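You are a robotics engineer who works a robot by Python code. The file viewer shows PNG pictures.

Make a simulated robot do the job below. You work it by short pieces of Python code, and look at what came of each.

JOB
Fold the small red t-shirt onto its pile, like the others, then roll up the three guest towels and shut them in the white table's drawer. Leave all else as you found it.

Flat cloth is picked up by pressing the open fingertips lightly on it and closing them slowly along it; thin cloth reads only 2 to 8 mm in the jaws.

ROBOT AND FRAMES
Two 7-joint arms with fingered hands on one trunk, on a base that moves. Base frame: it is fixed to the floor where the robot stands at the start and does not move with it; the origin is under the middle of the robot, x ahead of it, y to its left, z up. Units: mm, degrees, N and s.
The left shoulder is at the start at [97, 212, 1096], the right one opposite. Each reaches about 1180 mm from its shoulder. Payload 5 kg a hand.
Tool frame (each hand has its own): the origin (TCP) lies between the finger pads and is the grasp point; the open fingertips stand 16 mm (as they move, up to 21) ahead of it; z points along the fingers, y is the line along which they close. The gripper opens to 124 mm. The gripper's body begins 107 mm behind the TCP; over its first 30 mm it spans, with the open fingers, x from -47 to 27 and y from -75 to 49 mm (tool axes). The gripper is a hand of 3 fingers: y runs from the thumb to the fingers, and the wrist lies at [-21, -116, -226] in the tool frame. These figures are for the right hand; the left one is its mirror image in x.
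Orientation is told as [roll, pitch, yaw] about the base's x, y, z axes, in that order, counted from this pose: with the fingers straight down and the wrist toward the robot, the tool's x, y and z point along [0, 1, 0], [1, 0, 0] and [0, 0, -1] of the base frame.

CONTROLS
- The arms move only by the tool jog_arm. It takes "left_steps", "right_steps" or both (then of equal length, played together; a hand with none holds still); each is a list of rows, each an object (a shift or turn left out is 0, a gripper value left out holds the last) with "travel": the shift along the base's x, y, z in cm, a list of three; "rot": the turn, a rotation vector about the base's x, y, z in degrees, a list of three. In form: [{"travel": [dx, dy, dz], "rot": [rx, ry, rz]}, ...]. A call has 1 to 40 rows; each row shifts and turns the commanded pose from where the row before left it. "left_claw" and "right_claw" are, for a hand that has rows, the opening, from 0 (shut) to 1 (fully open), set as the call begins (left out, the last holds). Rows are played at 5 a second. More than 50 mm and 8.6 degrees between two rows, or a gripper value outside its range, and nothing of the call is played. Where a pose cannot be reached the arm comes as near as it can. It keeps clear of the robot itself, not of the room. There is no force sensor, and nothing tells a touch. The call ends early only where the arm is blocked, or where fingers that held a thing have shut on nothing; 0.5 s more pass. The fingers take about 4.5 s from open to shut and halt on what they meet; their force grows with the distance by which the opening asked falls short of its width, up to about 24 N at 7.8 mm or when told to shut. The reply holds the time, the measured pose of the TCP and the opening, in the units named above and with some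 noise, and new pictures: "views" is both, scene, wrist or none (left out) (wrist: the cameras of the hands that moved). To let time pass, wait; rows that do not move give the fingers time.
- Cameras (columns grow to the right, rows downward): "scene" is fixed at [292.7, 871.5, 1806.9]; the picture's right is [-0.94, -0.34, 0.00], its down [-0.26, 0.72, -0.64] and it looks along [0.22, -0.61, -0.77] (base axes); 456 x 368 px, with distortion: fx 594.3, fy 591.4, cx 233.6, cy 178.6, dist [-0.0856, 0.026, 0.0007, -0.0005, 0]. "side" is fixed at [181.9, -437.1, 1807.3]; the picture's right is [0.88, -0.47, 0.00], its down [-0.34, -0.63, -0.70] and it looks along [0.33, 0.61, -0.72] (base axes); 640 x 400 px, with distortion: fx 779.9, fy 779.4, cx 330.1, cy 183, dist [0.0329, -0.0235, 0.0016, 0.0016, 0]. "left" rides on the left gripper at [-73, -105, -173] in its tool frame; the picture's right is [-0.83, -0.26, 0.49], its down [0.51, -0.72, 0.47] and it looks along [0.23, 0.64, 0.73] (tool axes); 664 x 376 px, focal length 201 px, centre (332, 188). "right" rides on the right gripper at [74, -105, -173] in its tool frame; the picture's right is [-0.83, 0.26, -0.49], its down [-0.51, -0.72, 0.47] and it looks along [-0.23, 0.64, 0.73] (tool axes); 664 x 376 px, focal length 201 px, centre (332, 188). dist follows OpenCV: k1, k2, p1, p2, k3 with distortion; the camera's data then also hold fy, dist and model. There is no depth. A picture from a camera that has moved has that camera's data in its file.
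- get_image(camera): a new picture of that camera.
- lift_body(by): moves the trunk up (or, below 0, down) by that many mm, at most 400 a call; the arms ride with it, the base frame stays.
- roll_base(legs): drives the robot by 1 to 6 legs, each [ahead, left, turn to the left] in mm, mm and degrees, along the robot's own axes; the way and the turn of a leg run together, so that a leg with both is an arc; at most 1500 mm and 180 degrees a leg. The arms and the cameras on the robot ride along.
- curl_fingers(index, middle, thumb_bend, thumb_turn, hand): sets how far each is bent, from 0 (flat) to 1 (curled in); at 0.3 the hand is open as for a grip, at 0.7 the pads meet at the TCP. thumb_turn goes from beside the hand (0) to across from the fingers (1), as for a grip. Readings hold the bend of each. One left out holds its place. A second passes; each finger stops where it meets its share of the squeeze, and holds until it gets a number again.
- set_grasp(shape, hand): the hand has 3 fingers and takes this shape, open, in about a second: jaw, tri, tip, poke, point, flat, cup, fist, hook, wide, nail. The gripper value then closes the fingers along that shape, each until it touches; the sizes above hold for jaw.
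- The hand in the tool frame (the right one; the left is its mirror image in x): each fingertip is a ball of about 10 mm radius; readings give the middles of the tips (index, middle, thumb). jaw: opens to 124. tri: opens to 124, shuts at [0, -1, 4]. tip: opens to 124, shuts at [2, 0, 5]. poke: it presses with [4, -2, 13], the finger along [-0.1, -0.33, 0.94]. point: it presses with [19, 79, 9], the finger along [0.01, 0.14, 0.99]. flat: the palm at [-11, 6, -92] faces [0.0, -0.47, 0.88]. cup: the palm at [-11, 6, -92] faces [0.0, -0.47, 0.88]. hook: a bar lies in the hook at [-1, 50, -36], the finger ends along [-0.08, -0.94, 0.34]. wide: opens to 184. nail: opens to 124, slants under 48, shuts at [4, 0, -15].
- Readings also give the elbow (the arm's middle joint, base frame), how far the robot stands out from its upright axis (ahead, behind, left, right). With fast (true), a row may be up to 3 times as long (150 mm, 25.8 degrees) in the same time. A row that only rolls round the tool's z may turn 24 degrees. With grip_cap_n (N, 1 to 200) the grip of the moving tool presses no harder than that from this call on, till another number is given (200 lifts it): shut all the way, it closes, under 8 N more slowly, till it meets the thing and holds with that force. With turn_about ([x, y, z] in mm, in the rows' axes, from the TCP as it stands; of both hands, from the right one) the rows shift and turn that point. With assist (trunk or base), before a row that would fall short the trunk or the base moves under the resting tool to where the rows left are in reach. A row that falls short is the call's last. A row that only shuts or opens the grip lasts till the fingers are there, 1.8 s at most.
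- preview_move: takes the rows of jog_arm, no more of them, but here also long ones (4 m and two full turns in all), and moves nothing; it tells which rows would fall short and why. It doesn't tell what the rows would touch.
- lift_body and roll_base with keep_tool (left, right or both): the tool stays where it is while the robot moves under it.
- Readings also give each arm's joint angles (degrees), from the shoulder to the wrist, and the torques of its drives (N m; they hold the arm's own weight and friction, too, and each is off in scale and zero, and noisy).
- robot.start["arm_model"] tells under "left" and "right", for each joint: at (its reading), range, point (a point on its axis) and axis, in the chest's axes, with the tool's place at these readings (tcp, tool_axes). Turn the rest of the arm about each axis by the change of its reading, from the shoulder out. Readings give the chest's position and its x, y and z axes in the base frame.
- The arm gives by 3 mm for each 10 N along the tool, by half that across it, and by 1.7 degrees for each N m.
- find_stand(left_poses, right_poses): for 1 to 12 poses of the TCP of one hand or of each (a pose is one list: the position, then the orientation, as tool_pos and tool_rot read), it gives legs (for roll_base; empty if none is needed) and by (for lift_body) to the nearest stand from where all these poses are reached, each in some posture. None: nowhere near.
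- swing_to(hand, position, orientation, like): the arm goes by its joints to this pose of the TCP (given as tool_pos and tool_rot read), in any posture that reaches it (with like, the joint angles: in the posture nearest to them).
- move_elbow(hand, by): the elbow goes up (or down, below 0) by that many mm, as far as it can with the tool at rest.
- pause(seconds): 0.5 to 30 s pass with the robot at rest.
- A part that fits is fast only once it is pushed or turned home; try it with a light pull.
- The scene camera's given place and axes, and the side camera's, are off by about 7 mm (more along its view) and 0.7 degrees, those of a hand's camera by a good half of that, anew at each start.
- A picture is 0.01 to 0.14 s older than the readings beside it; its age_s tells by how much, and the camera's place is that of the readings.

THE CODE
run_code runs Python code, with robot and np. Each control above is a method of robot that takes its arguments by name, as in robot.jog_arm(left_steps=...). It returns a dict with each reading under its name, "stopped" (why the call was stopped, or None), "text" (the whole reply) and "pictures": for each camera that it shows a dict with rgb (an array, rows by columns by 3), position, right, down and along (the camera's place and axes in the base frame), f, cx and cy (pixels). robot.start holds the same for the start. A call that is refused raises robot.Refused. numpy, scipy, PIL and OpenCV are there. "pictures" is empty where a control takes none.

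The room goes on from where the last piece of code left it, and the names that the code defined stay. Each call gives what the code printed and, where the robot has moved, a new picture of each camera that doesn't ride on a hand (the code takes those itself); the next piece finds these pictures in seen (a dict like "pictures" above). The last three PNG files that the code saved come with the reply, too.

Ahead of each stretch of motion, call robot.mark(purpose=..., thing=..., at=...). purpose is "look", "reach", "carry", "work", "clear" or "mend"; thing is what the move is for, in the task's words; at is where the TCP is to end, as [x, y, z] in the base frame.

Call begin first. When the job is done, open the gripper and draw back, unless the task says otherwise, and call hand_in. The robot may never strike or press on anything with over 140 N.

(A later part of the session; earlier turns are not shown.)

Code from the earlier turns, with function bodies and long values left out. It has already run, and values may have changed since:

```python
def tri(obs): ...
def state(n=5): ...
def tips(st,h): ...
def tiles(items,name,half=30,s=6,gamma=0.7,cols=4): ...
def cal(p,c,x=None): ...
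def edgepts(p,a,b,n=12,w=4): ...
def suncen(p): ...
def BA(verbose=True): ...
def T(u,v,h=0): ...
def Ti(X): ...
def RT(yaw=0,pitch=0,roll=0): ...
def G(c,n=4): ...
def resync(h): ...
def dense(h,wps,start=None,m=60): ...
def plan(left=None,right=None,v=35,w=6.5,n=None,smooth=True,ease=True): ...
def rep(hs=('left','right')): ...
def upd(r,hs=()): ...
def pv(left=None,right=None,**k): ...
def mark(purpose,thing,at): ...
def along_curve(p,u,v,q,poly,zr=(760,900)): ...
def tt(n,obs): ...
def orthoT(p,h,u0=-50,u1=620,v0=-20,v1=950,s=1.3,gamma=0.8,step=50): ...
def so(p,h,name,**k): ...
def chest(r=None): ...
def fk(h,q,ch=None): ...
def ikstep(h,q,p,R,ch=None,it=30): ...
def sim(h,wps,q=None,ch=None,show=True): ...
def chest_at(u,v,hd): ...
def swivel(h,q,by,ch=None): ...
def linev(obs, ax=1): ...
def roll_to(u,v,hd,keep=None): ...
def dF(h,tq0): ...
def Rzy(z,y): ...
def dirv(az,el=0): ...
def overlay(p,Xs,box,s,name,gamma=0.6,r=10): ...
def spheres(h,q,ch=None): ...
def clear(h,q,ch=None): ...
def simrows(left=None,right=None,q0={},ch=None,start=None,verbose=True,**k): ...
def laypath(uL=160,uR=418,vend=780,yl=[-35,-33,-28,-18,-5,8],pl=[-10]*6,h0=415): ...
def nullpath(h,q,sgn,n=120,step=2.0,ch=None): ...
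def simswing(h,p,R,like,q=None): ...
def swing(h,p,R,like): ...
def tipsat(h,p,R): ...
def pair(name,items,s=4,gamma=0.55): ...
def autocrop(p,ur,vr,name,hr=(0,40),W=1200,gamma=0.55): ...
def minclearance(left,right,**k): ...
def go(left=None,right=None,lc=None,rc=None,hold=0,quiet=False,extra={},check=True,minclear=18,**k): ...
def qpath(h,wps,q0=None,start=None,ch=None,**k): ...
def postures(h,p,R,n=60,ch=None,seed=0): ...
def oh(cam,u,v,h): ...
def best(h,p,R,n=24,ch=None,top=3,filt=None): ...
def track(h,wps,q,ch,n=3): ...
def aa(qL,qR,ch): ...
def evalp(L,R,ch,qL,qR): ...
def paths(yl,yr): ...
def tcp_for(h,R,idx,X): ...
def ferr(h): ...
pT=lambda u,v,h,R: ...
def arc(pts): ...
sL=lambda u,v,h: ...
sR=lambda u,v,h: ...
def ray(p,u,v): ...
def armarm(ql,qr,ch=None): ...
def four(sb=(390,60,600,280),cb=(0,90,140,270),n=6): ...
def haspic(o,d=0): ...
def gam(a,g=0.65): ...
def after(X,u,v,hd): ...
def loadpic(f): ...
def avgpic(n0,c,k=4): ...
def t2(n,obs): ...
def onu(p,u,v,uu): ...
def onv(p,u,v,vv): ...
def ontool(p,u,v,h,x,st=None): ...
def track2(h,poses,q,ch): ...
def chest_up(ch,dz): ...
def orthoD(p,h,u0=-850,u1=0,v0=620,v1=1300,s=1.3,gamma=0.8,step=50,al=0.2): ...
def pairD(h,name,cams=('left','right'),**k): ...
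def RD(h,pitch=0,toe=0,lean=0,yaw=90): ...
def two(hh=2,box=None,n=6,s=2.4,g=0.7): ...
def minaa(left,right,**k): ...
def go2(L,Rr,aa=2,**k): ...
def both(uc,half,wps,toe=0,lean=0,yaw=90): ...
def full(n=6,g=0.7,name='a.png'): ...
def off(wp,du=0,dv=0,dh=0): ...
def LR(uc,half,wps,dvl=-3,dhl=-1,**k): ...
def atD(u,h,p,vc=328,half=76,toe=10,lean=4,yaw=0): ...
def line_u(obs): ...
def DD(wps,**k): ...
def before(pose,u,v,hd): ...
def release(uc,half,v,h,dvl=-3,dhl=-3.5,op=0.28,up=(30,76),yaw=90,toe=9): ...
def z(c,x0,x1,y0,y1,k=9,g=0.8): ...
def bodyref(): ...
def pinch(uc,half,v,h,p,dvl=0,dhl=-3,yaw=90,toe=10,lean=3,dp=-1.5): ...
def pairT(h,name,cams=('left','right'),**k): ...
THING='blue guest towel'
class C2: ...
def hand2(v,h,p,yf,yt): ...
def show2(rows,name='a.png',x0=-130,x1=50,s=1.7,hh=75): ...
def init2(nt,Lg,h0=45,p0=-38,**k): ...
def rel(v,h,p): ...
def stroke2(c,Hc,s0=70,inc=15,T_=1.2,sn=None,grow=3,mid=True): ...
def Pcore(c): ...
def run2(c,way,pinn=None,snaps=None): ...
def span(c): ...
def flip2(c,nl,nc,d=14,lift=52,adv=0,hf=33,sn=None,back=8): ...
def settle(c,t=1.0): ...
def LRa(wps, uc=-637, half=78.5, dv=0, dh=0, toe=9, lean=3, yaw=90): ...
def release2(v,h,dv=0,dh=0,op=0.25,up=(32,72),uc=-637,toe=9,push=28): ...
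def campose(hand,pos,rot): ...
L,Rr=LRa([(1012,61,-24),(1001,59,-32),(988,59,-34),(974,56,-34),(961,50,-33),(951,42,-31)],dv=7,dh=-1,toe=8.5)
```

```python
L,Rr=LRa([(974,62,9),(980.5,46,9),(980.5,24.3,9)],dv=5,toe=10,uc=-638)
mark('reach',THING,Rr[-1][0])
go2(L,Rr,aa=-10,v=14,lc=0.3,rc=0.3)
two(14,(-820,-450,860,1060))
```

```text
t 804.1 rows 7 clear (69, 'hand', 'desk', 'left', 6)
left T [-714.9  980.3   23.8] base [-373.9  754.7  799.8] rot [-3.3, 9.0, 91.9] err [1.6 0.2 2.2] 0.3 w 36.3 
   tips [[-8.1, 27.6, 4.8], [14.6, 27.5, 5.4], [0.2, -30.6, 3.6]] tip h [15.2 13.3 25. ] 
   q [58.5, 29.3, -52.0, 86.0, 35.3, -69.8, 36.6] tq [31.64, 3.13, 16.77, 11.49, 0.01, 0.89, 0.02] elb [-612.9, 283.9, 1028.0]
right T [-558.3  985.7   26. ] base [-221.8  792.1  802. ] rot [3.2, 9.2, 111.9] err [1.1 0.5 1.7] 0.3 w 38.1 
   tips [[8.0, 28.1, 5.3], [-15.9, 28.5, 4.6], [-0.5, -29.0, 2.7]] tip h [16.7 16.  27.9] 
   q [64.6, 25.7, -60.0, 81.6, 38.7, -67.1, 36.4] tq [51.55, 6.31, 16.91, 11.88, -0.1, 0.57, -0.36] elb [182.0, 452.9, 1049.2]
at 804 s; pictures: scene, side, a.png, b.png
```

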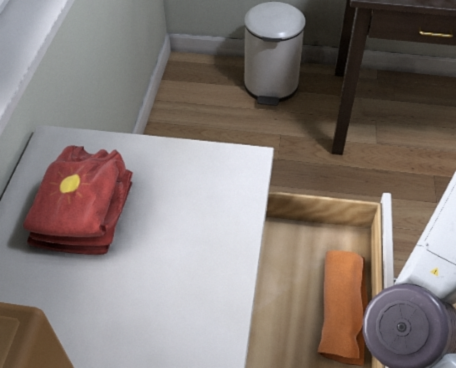

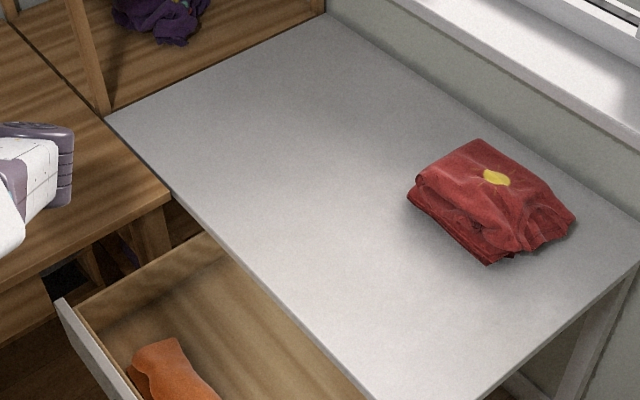

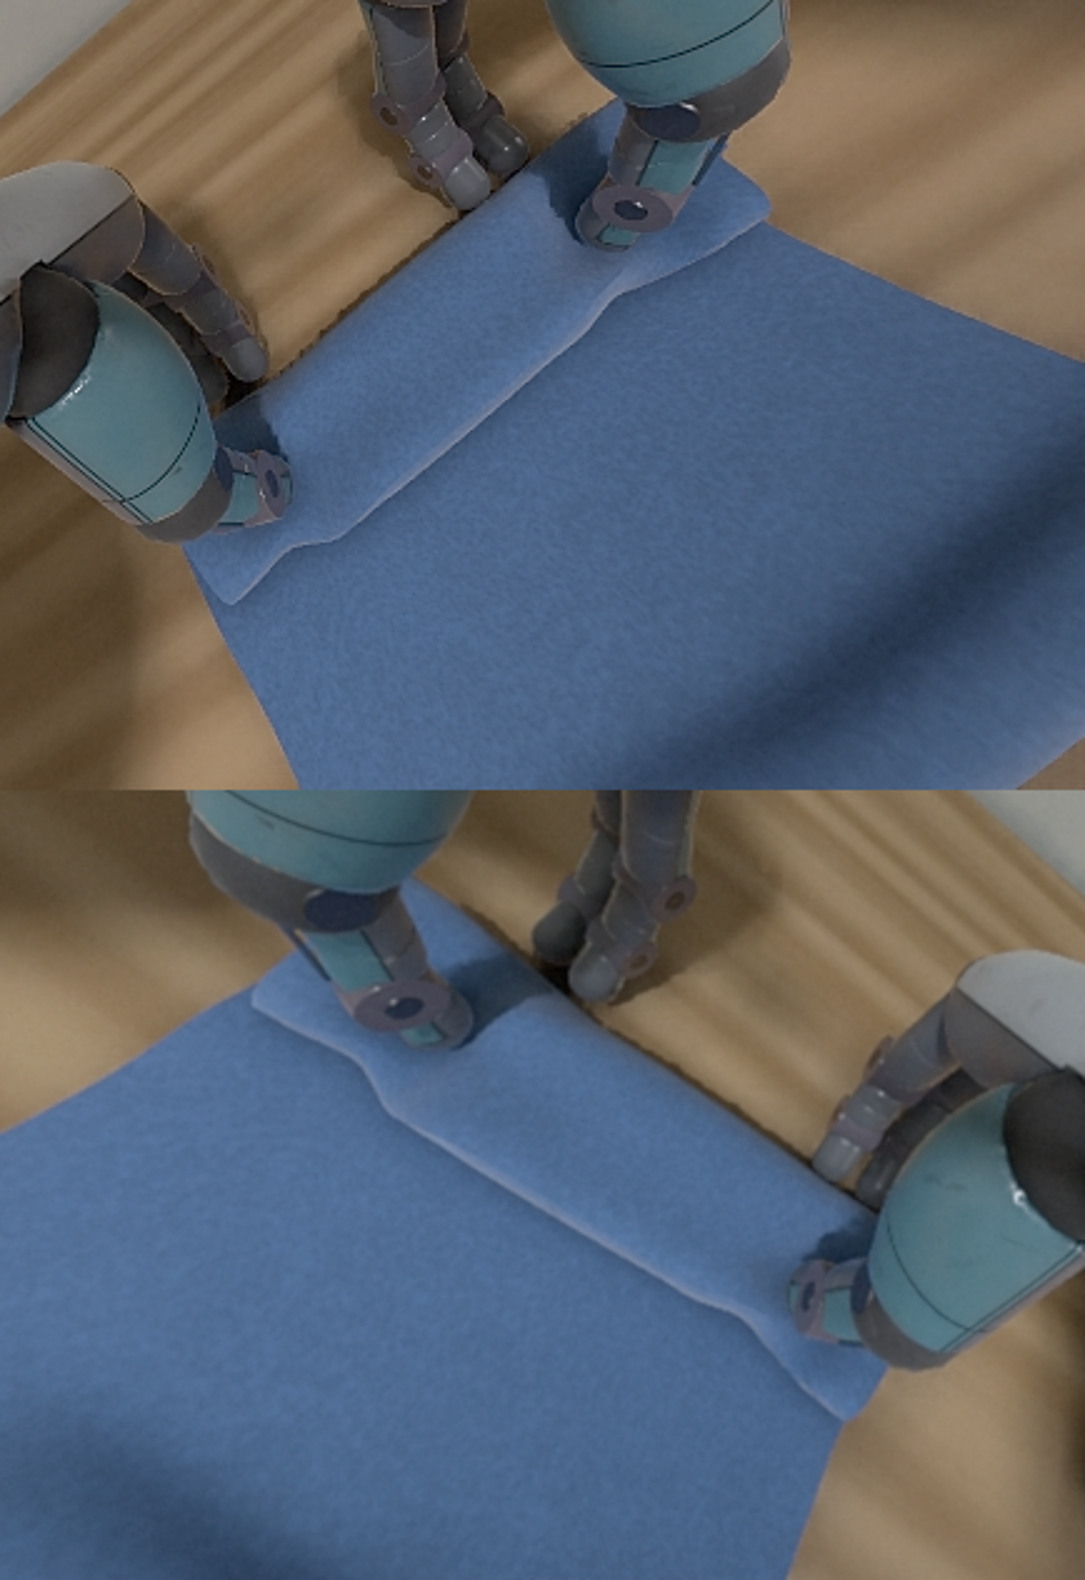

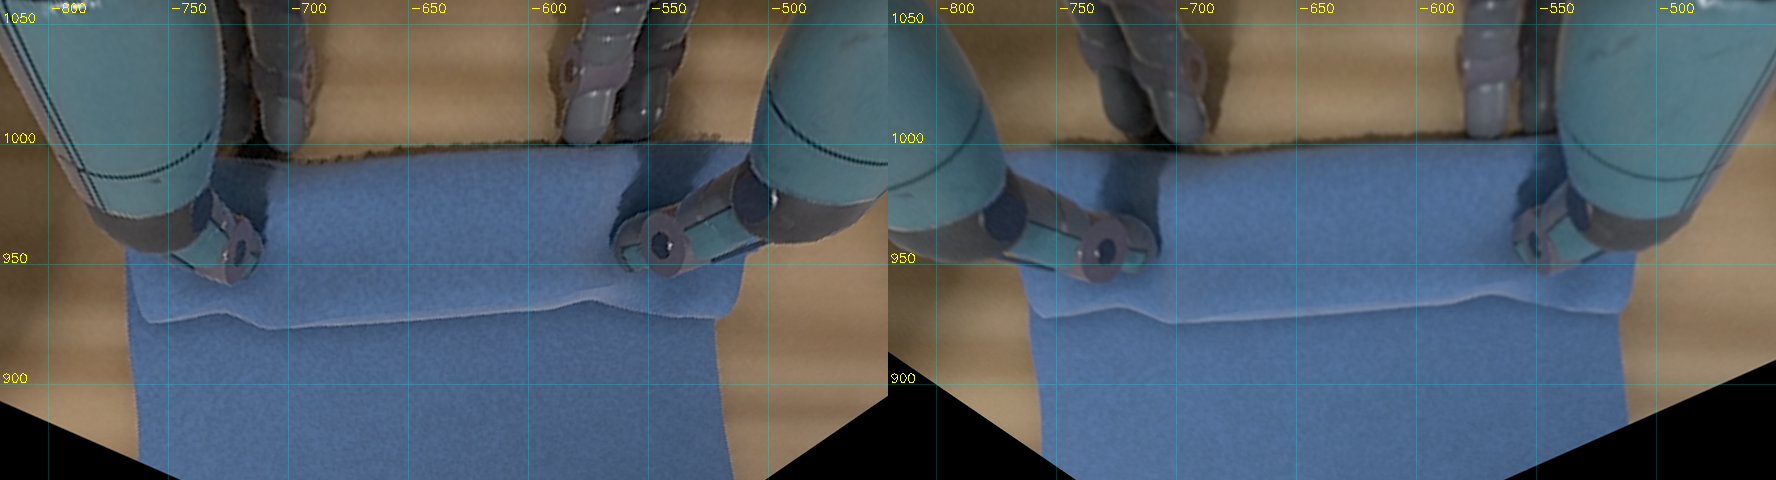

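```python
pinch(-638,78.5,985.5,24.3,9,dvl=-5,dhl=-2.7,yaw=90,dp=-3)
L,Rr=LRa([(971,48,1),(964,70,-12)],dv=5,dh=-0.5,toe=9.5,uc=-638)
mark('work',THING,Rr[-1][0])
go2(L,Rr,aa=-10,v=13)
two(9,(-820,-450,820,1050))
```

```text
t 806.1 rows 8 clear (69, 'hand', 'desk', 'left', 0)
left T [-714.8  972.9   25.2] base [-372.3  747.4  801.2] rot [-3.2, 6.1, 91.8] err [1.6 0.7 3.9] 0.2 w 3.4 
   tips [[-7.0, 2.9, 4.9], [14.4, 5.6, 4.4], [0.0, -19.7, 3.4]] tip h [20.4 19.4 23.9] 
   q [56.8, 30.6, -51.8, 89.2, 32.6, -68.1, 38.3] tq [28.63, 5.21, 15.13, 10.06, -0.25, 0.37, -0.05] elb [-619.9, 270.0, 1022.0]
right T [-558.7  978.4   26.9] base [-220.7  784.8  802.9] rot [3.0, 6.2, 111.7] err [0.6 1.  2.9] 0.2 w 7.1 
   tips [[7.4, 6.7, 6.1], [-16.1, 3.9, 6.4], [0.2, -27.0, 2.8]] tip h [20.5 19.3 27. ] 
   q [63.0, 27.1, -59.8, 85.1, 35.4, -65.6, 38.8] tq [47.63, 8.86, 16.11, 11.16, -0.22, -0.06, -0.36] elb [195.0, 443.0, 1042.0]
t 809.0 rows 6 clear (76, 'hand', 'desk', 'left', 0)
left T [-715.1  964.2   68.6] base [-370.8  738.9  844.6] rot [-3.2, -11.7, 92.4] err [1.3 0.5 1.3] 0.4 w 0.0 
   tips [[-7.0, 2.9, 4.9], [15.0, 3.0, 5.7], [0.2, -17.5, 2.7]] tip h [64.8 62.8 62.4] 
   q [50.2, 35.6, -49.7, 102.3, 15.9, -59.4, 48.3] tq [28.51, 6.11, 19.11, 12.82, -0.59, 1.08, 0.1] elb [-649.0, 214.9, 1006.8]
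right T [-558.8  969.2   69.6] base [-218.9  775.8  845.6] rot [2.9, -11.7, 111.2] err [0.6 0.3 0.1] 0.4 w 0.0 
   tips [[8.3, 0.7, 4.1], [-14.3, 0.3, 4.5], [0.4, -19.1, 2.5]] tip h [66.1 64.6 63.3] 
   q [56.9, 32.7, -57.8, 98.9, 17.5, -57.7, 49.3] tq [49.62, 9.51, 20.05, 14.68, -0.88, 1.0, -0.2] elb [244.2, 405.0, 1024.1]
at 809 s; pictures: scene, side, a.png, b.png
```

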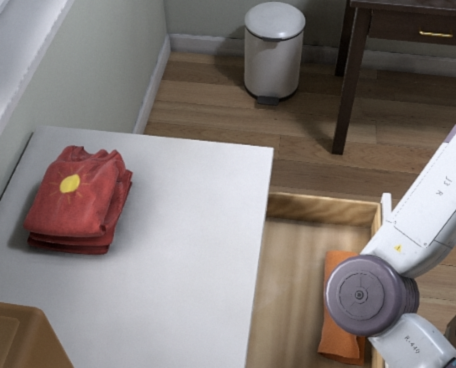

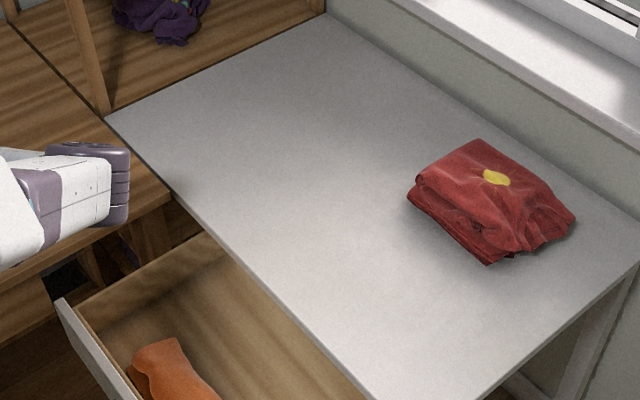

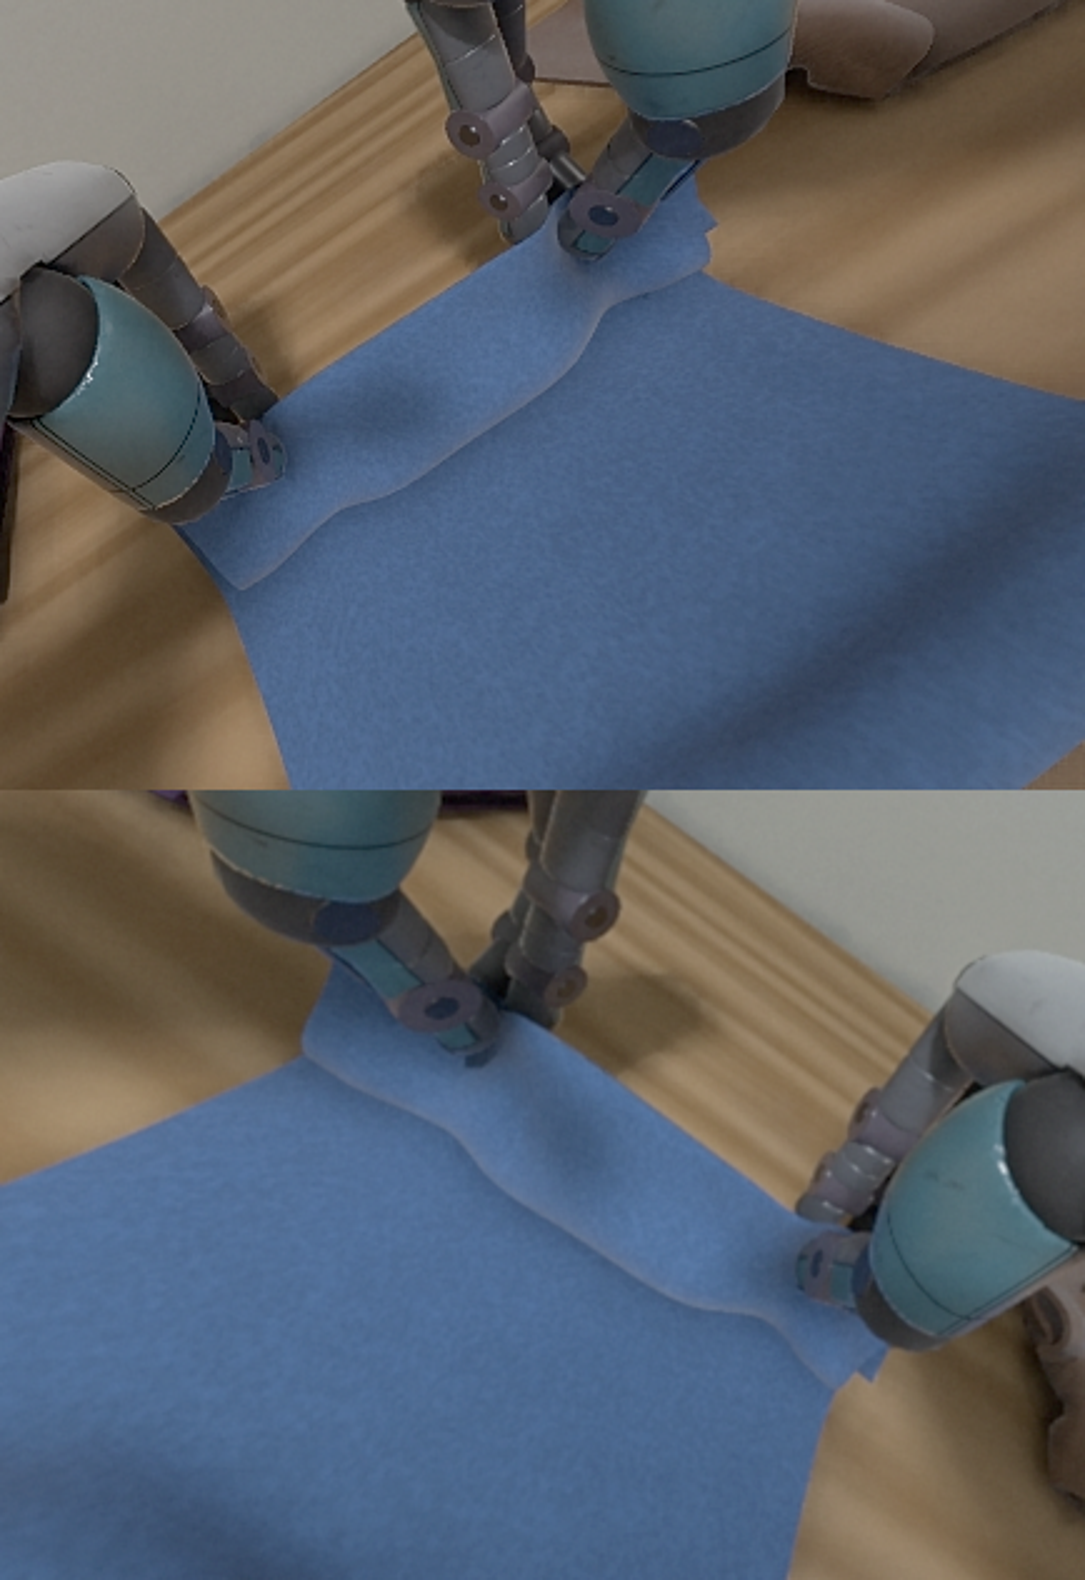

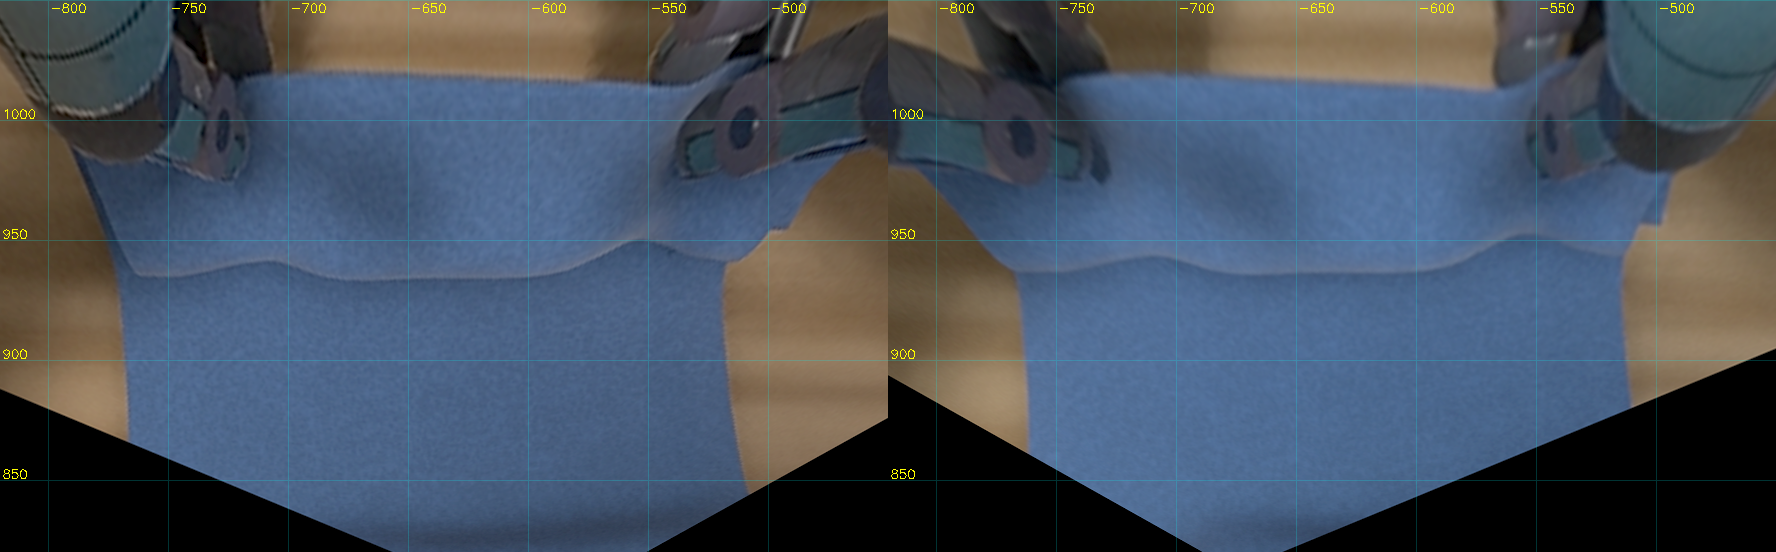

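```python
L,Rr=LRa([(955,66,-24),(942,64,-32),(928,63,-34),(913,60,-34),(900,53,-33),(889,44,-31)],dv=5,dh=-0.5,toe=8.5,uc=-638)
go2(L,Rr,aa=-10,v=11,w=6,minclear=12,quiet=True)
release2(889,43,dv=5,dh=-0.5,op=0.29,up=(42,80),push=32,uc=-638)
two(18,(-820,-450,740,1000))
```

```text
t 815.9 rows 7 clear (99, 'hand', 'desk', 'left', 0)
left T [-715.   898.9   77.6] base [-357.3  675.   853.6] rot [-2.9, 7.2, 92.2] err [1.5 0.2 0.3] 0.3 w 36.6 
   tips [[-7.9, 28.3, 4.4], [15.0, 28.2, 4.9], [0.5, -29.7, 3.9]] tip h [70.1 68.5 77.4] 
   q [52.9, 34.5, -48.3, 104.7, 31.8, -78.6, 43.0] tq [28.42, 5.99, 18.87, 12.84, -0.23, 1.07, 0.15] elb [-644.9, 234.8, 1015.9]
right T [-558.7  902.3   80. ] base [-205.1  710.4  856. ] rot [3.0, 7.1, 111.4] err [ 0.8 -0.   0. ] 0.1 w 36.3 
   tips [[7.8, 26.8, 4.7], [-14.8, 28.4, 5.8], [0.7, -28.3, 4.1]] tip h [72.4 70.  79.5] 
   q [59.8, 32.2, -56.9, 101.5, 34.5, -75.9, 44.1] tq [50.18, 9.72, 20.02, 13.88, -0.53, 0.79, -0.23] elb [238.0, 420.9, 1038.9]
at 816 s; pictures: scene, side, a.png, b.png
```

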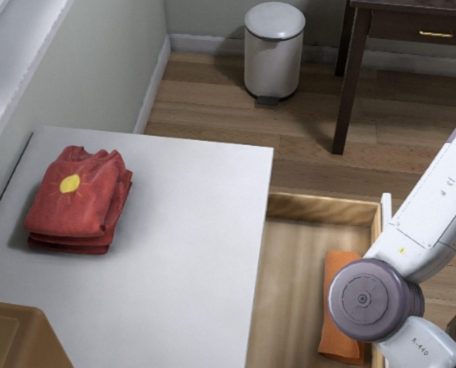

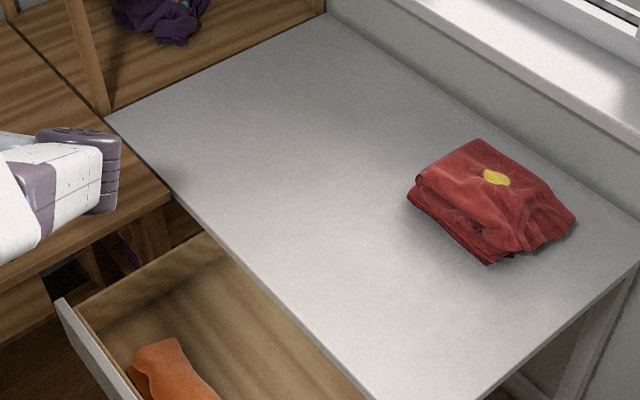

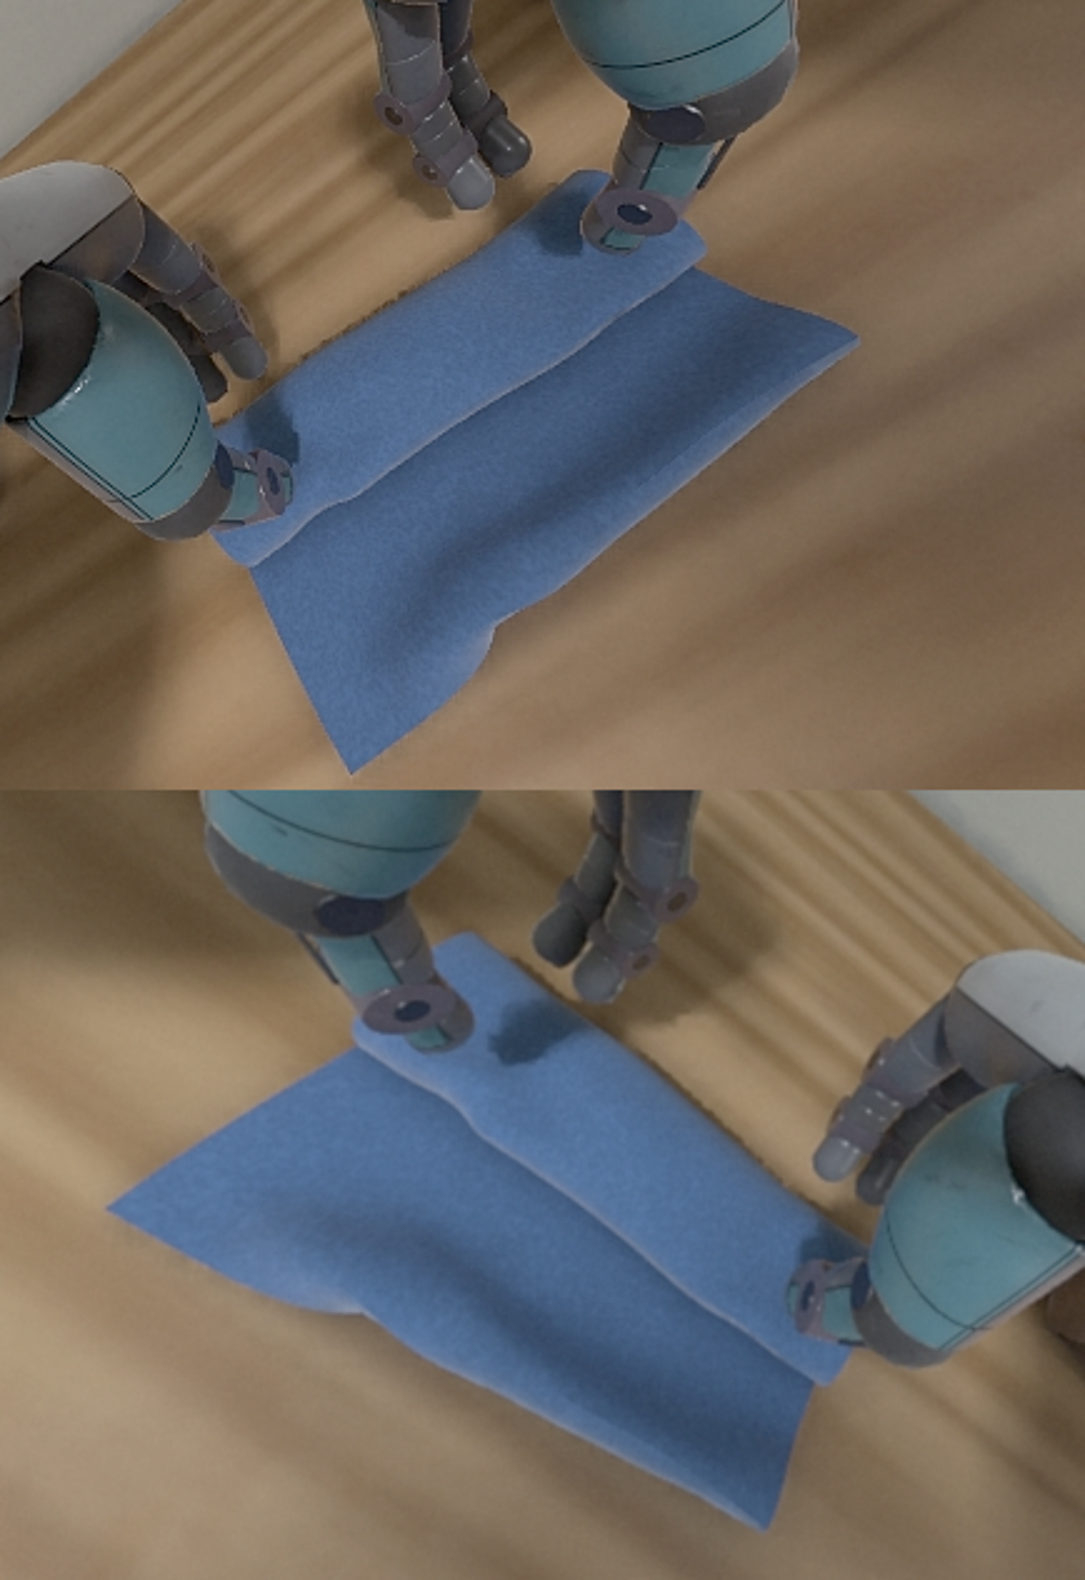

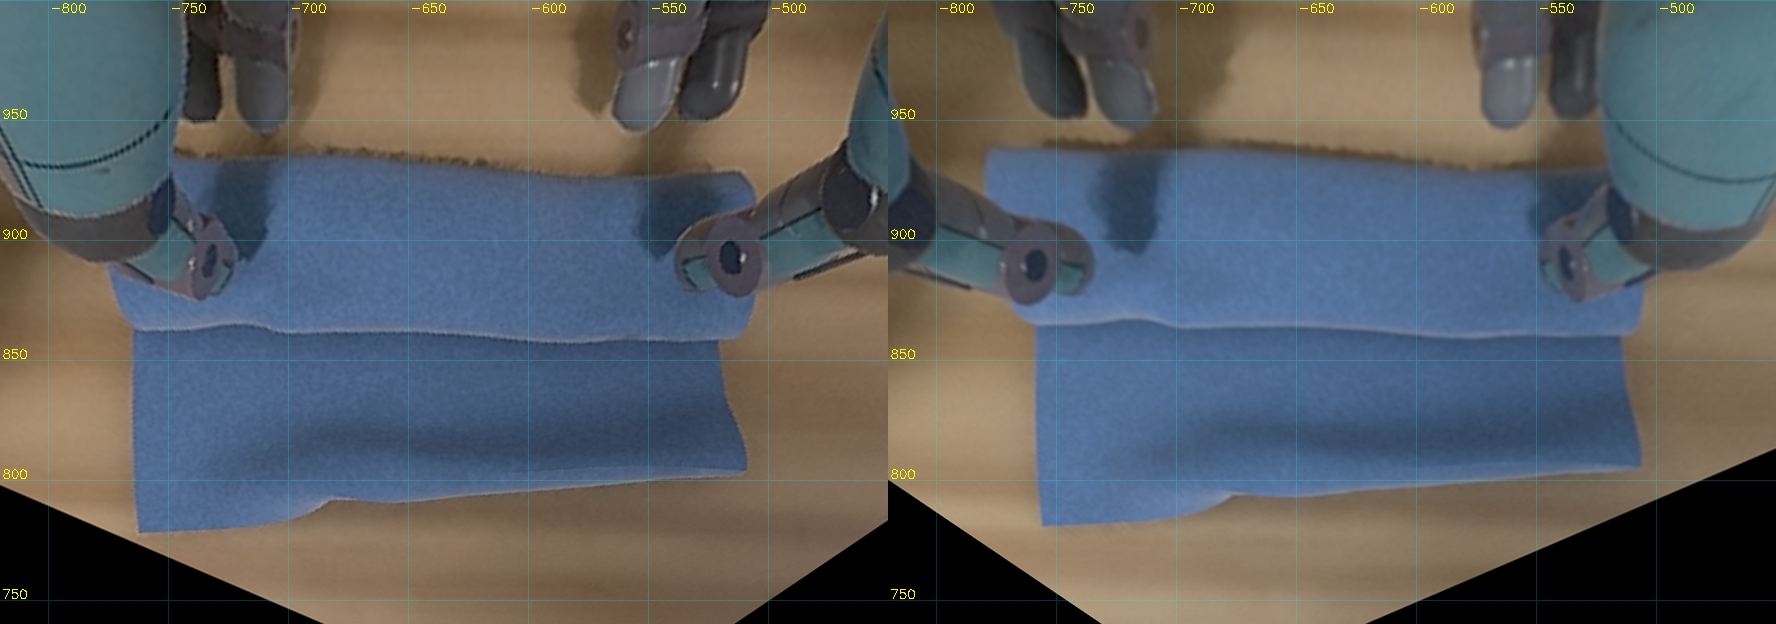

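```python
L,Rr=LRa([(915,64,11),(921,48,11),(921,25.5,11)],dv=-5,toe=10,uc=-640)
mark('reach',THING,Rr[-1][0])
go2(L,Rr,aa=-10,v=14,lc=0.3,rc=0.3)
two(14,(-820,-450,780,1000))
```

```text
t 817.5 rows 6 clear (68, 'hand', 'desk', 'left', 5)
left T [-716.8  921.    24.6] base [-363.6  696.2  800.6] rot [-3.0, 11.1, 91.9] err [1.7 0.3 1.8] 0.1 w 36.9 
   tips [[-7.9, 28.3, 4.4], [15.0, 28.2, 4.9], [0.5, -29.7, 3.9]] tip h [15.2 13.6 26.5] 
   q [53.9, 31.9, -50.1, 95.1, 33.8, -75.0, 39.3] tq [28.93, 4.37, 15.88, 11.37, 0.12, 0.54, 0.06] elb [-627.0, 249.0, 1011.0]
right T [-561.1  916.5   27.4] base [-210.3  723.8  803.4] rot [3.1, 10.9, 111.7] err [0.3 0.6 1.9] 0.2 w 37.2 
   tips [[7.2, 27.1, 4.6], [-14.8, 28.4, 5.8], [-0.9, -30.3, 4.1]] tip h [18.1 15.6 29.1] 
   q [59.4, 29.0, -57.9, 93.1, 35.8, -73.2, 40.6] tq [48.36, 6.87, 16.68, 13.01, -0.19, 0.65, -0.26] elb [214.1, 423.0, 1026.9]
at 818 s; pictures: scene, side, a.png, b.png
```

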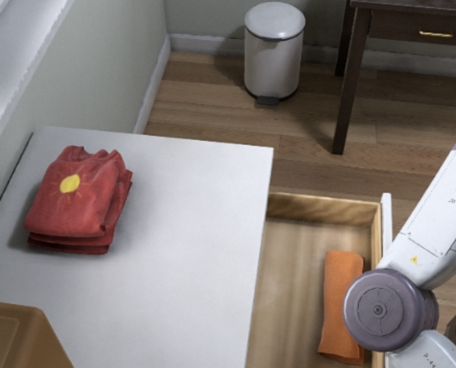

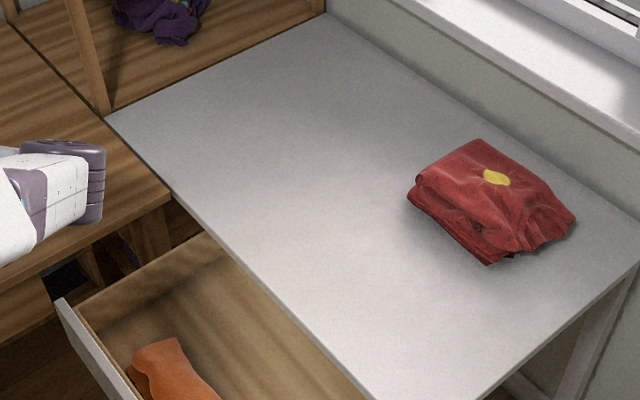

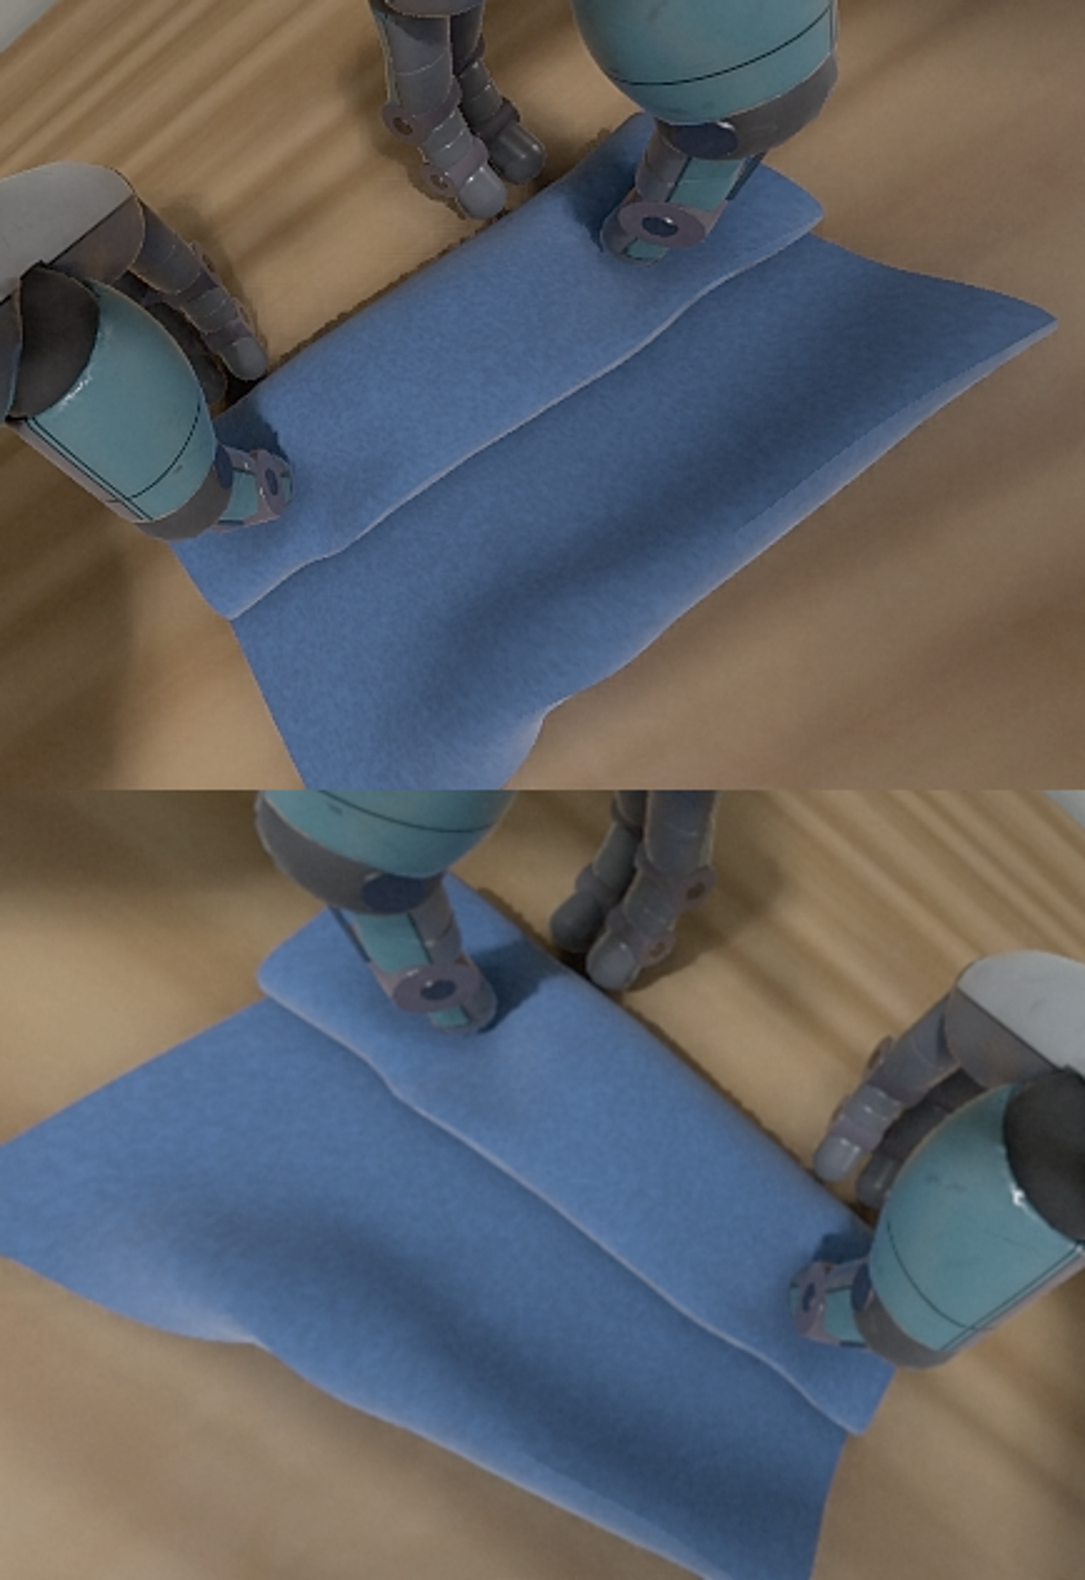

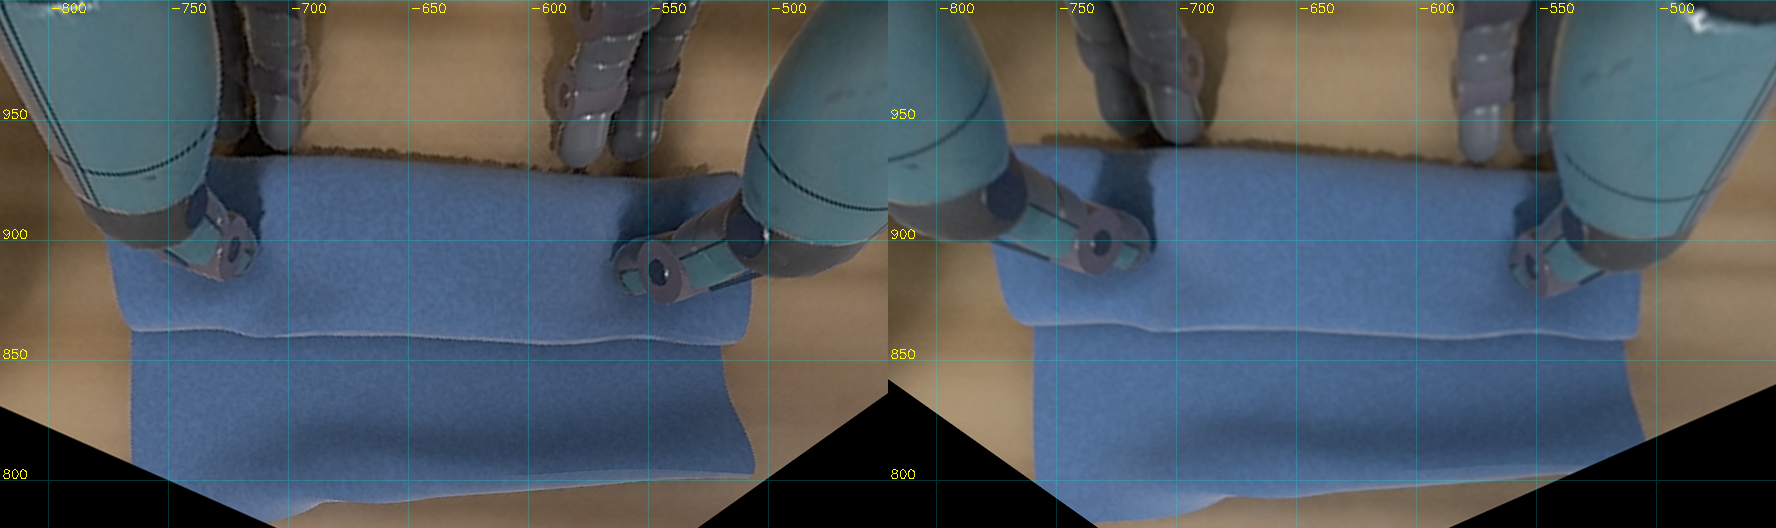

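```python
pinch(-640,78.5,915.5,25.2,11,dvl=5.5,dhl=-2.7,yaw=90,dp=-4)
L,Rr=LRa([(906,55,5),(885,125,0)],dv=-4,toe=10,uc=-640)
mark('carry',THING,Rr[-1][0])
go2(L,Rr,aa=-10,v=18)
two(9,(-820,-450,740,1000))
```

```text
t 819.6 rows 8 clear (69, 'hand', 'desk', 'left', 0)
left T [-716.2  911.5   25.8] base [-361.1  687.1  801.8] rot [-3.1, 7.1, 91.8] err [ 2.5 -1.   3.6] 0.1 w 5.3 
   tips [[-10.1, 2.4, 4.6], [16.5, 4.3, 3.5], [-1.0, -23.8, 3.8]] tip h [21.5 20.9 25. ] 
   q [51.6, 33.3, -49.7, 98.7, 30.3, -72.5, 41.2] tq [25.53, 6.35, 15.37, 9.77, -0.3, 0.5, 0.08] elb [-635.0, 231.0, 1005.3]
right T [-562.   907.1   29. ] base [-209.3  714.4  805. ] rot [3.0, 7.1, 111.9] err [-0.4 -0.5  4.1] 0.1 w 4.3 
   tips [[9.8, 2.6, 3.6], [-15.8, 3.0, 4.8], [0.2, -24.0, 4.2]] tip h [25.6 23.1 27.8] 
   q [57.4, 30.5, -57.7, 96.7, 32.2, -71.1, 42.4] tq [41.67, 12.39, 14.82, 9.98, -0.73, 0.19, -0.37] elb [227.1, 411.1, 1020.9]
t 822.2 rows 8 clear (77, 'hand', 'desk', 'left', 0)
left T [-716.5  884.6  122.7] base [-355.9  660.7  898.7] rot [-3.1, 0.1, 91.6] err [2.  0.1 0.4] 0.3 w 0.0 
   tips [[-8.4, 1.5, 4.3], [15.3, 2.6, 4.0], [-1.1, -22.2, 3.7]] tip h [118.9 117.9 119.1] 
   q [51.5, 37.7, -47.1, 113.0, 28.1, -77.7, 46.0] tq [28.18, 8.16, 19.91, 10.7, -0.75, 0.35, -0.05] elb [-665.1, 215.0, 1023.9]
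right T [-562.2  880.   124.5] base [-203.9  687.8  900.5] rot [3.3, 0.3, 111.8] err [-0.5 -1.1 -0.5] 0.4 w 0.0 
   tips [[8.0, 0.9, 4.2], [-16.9, 2.0, 5.2], [0.0, -21.3, 4.2]] tip h [120.8 118.3 120.4] 
   q [57.7, 35.1, -55.0, 110.9, 29.7, -76.1, 47.6] tq [47.49, 12.62, 20.44, 13.35, -0.96, 0.35, -0.47] elb [262.9, 406.1, 1038.9]
at 822 s; pictures: scene, side, a.png, b.png
```

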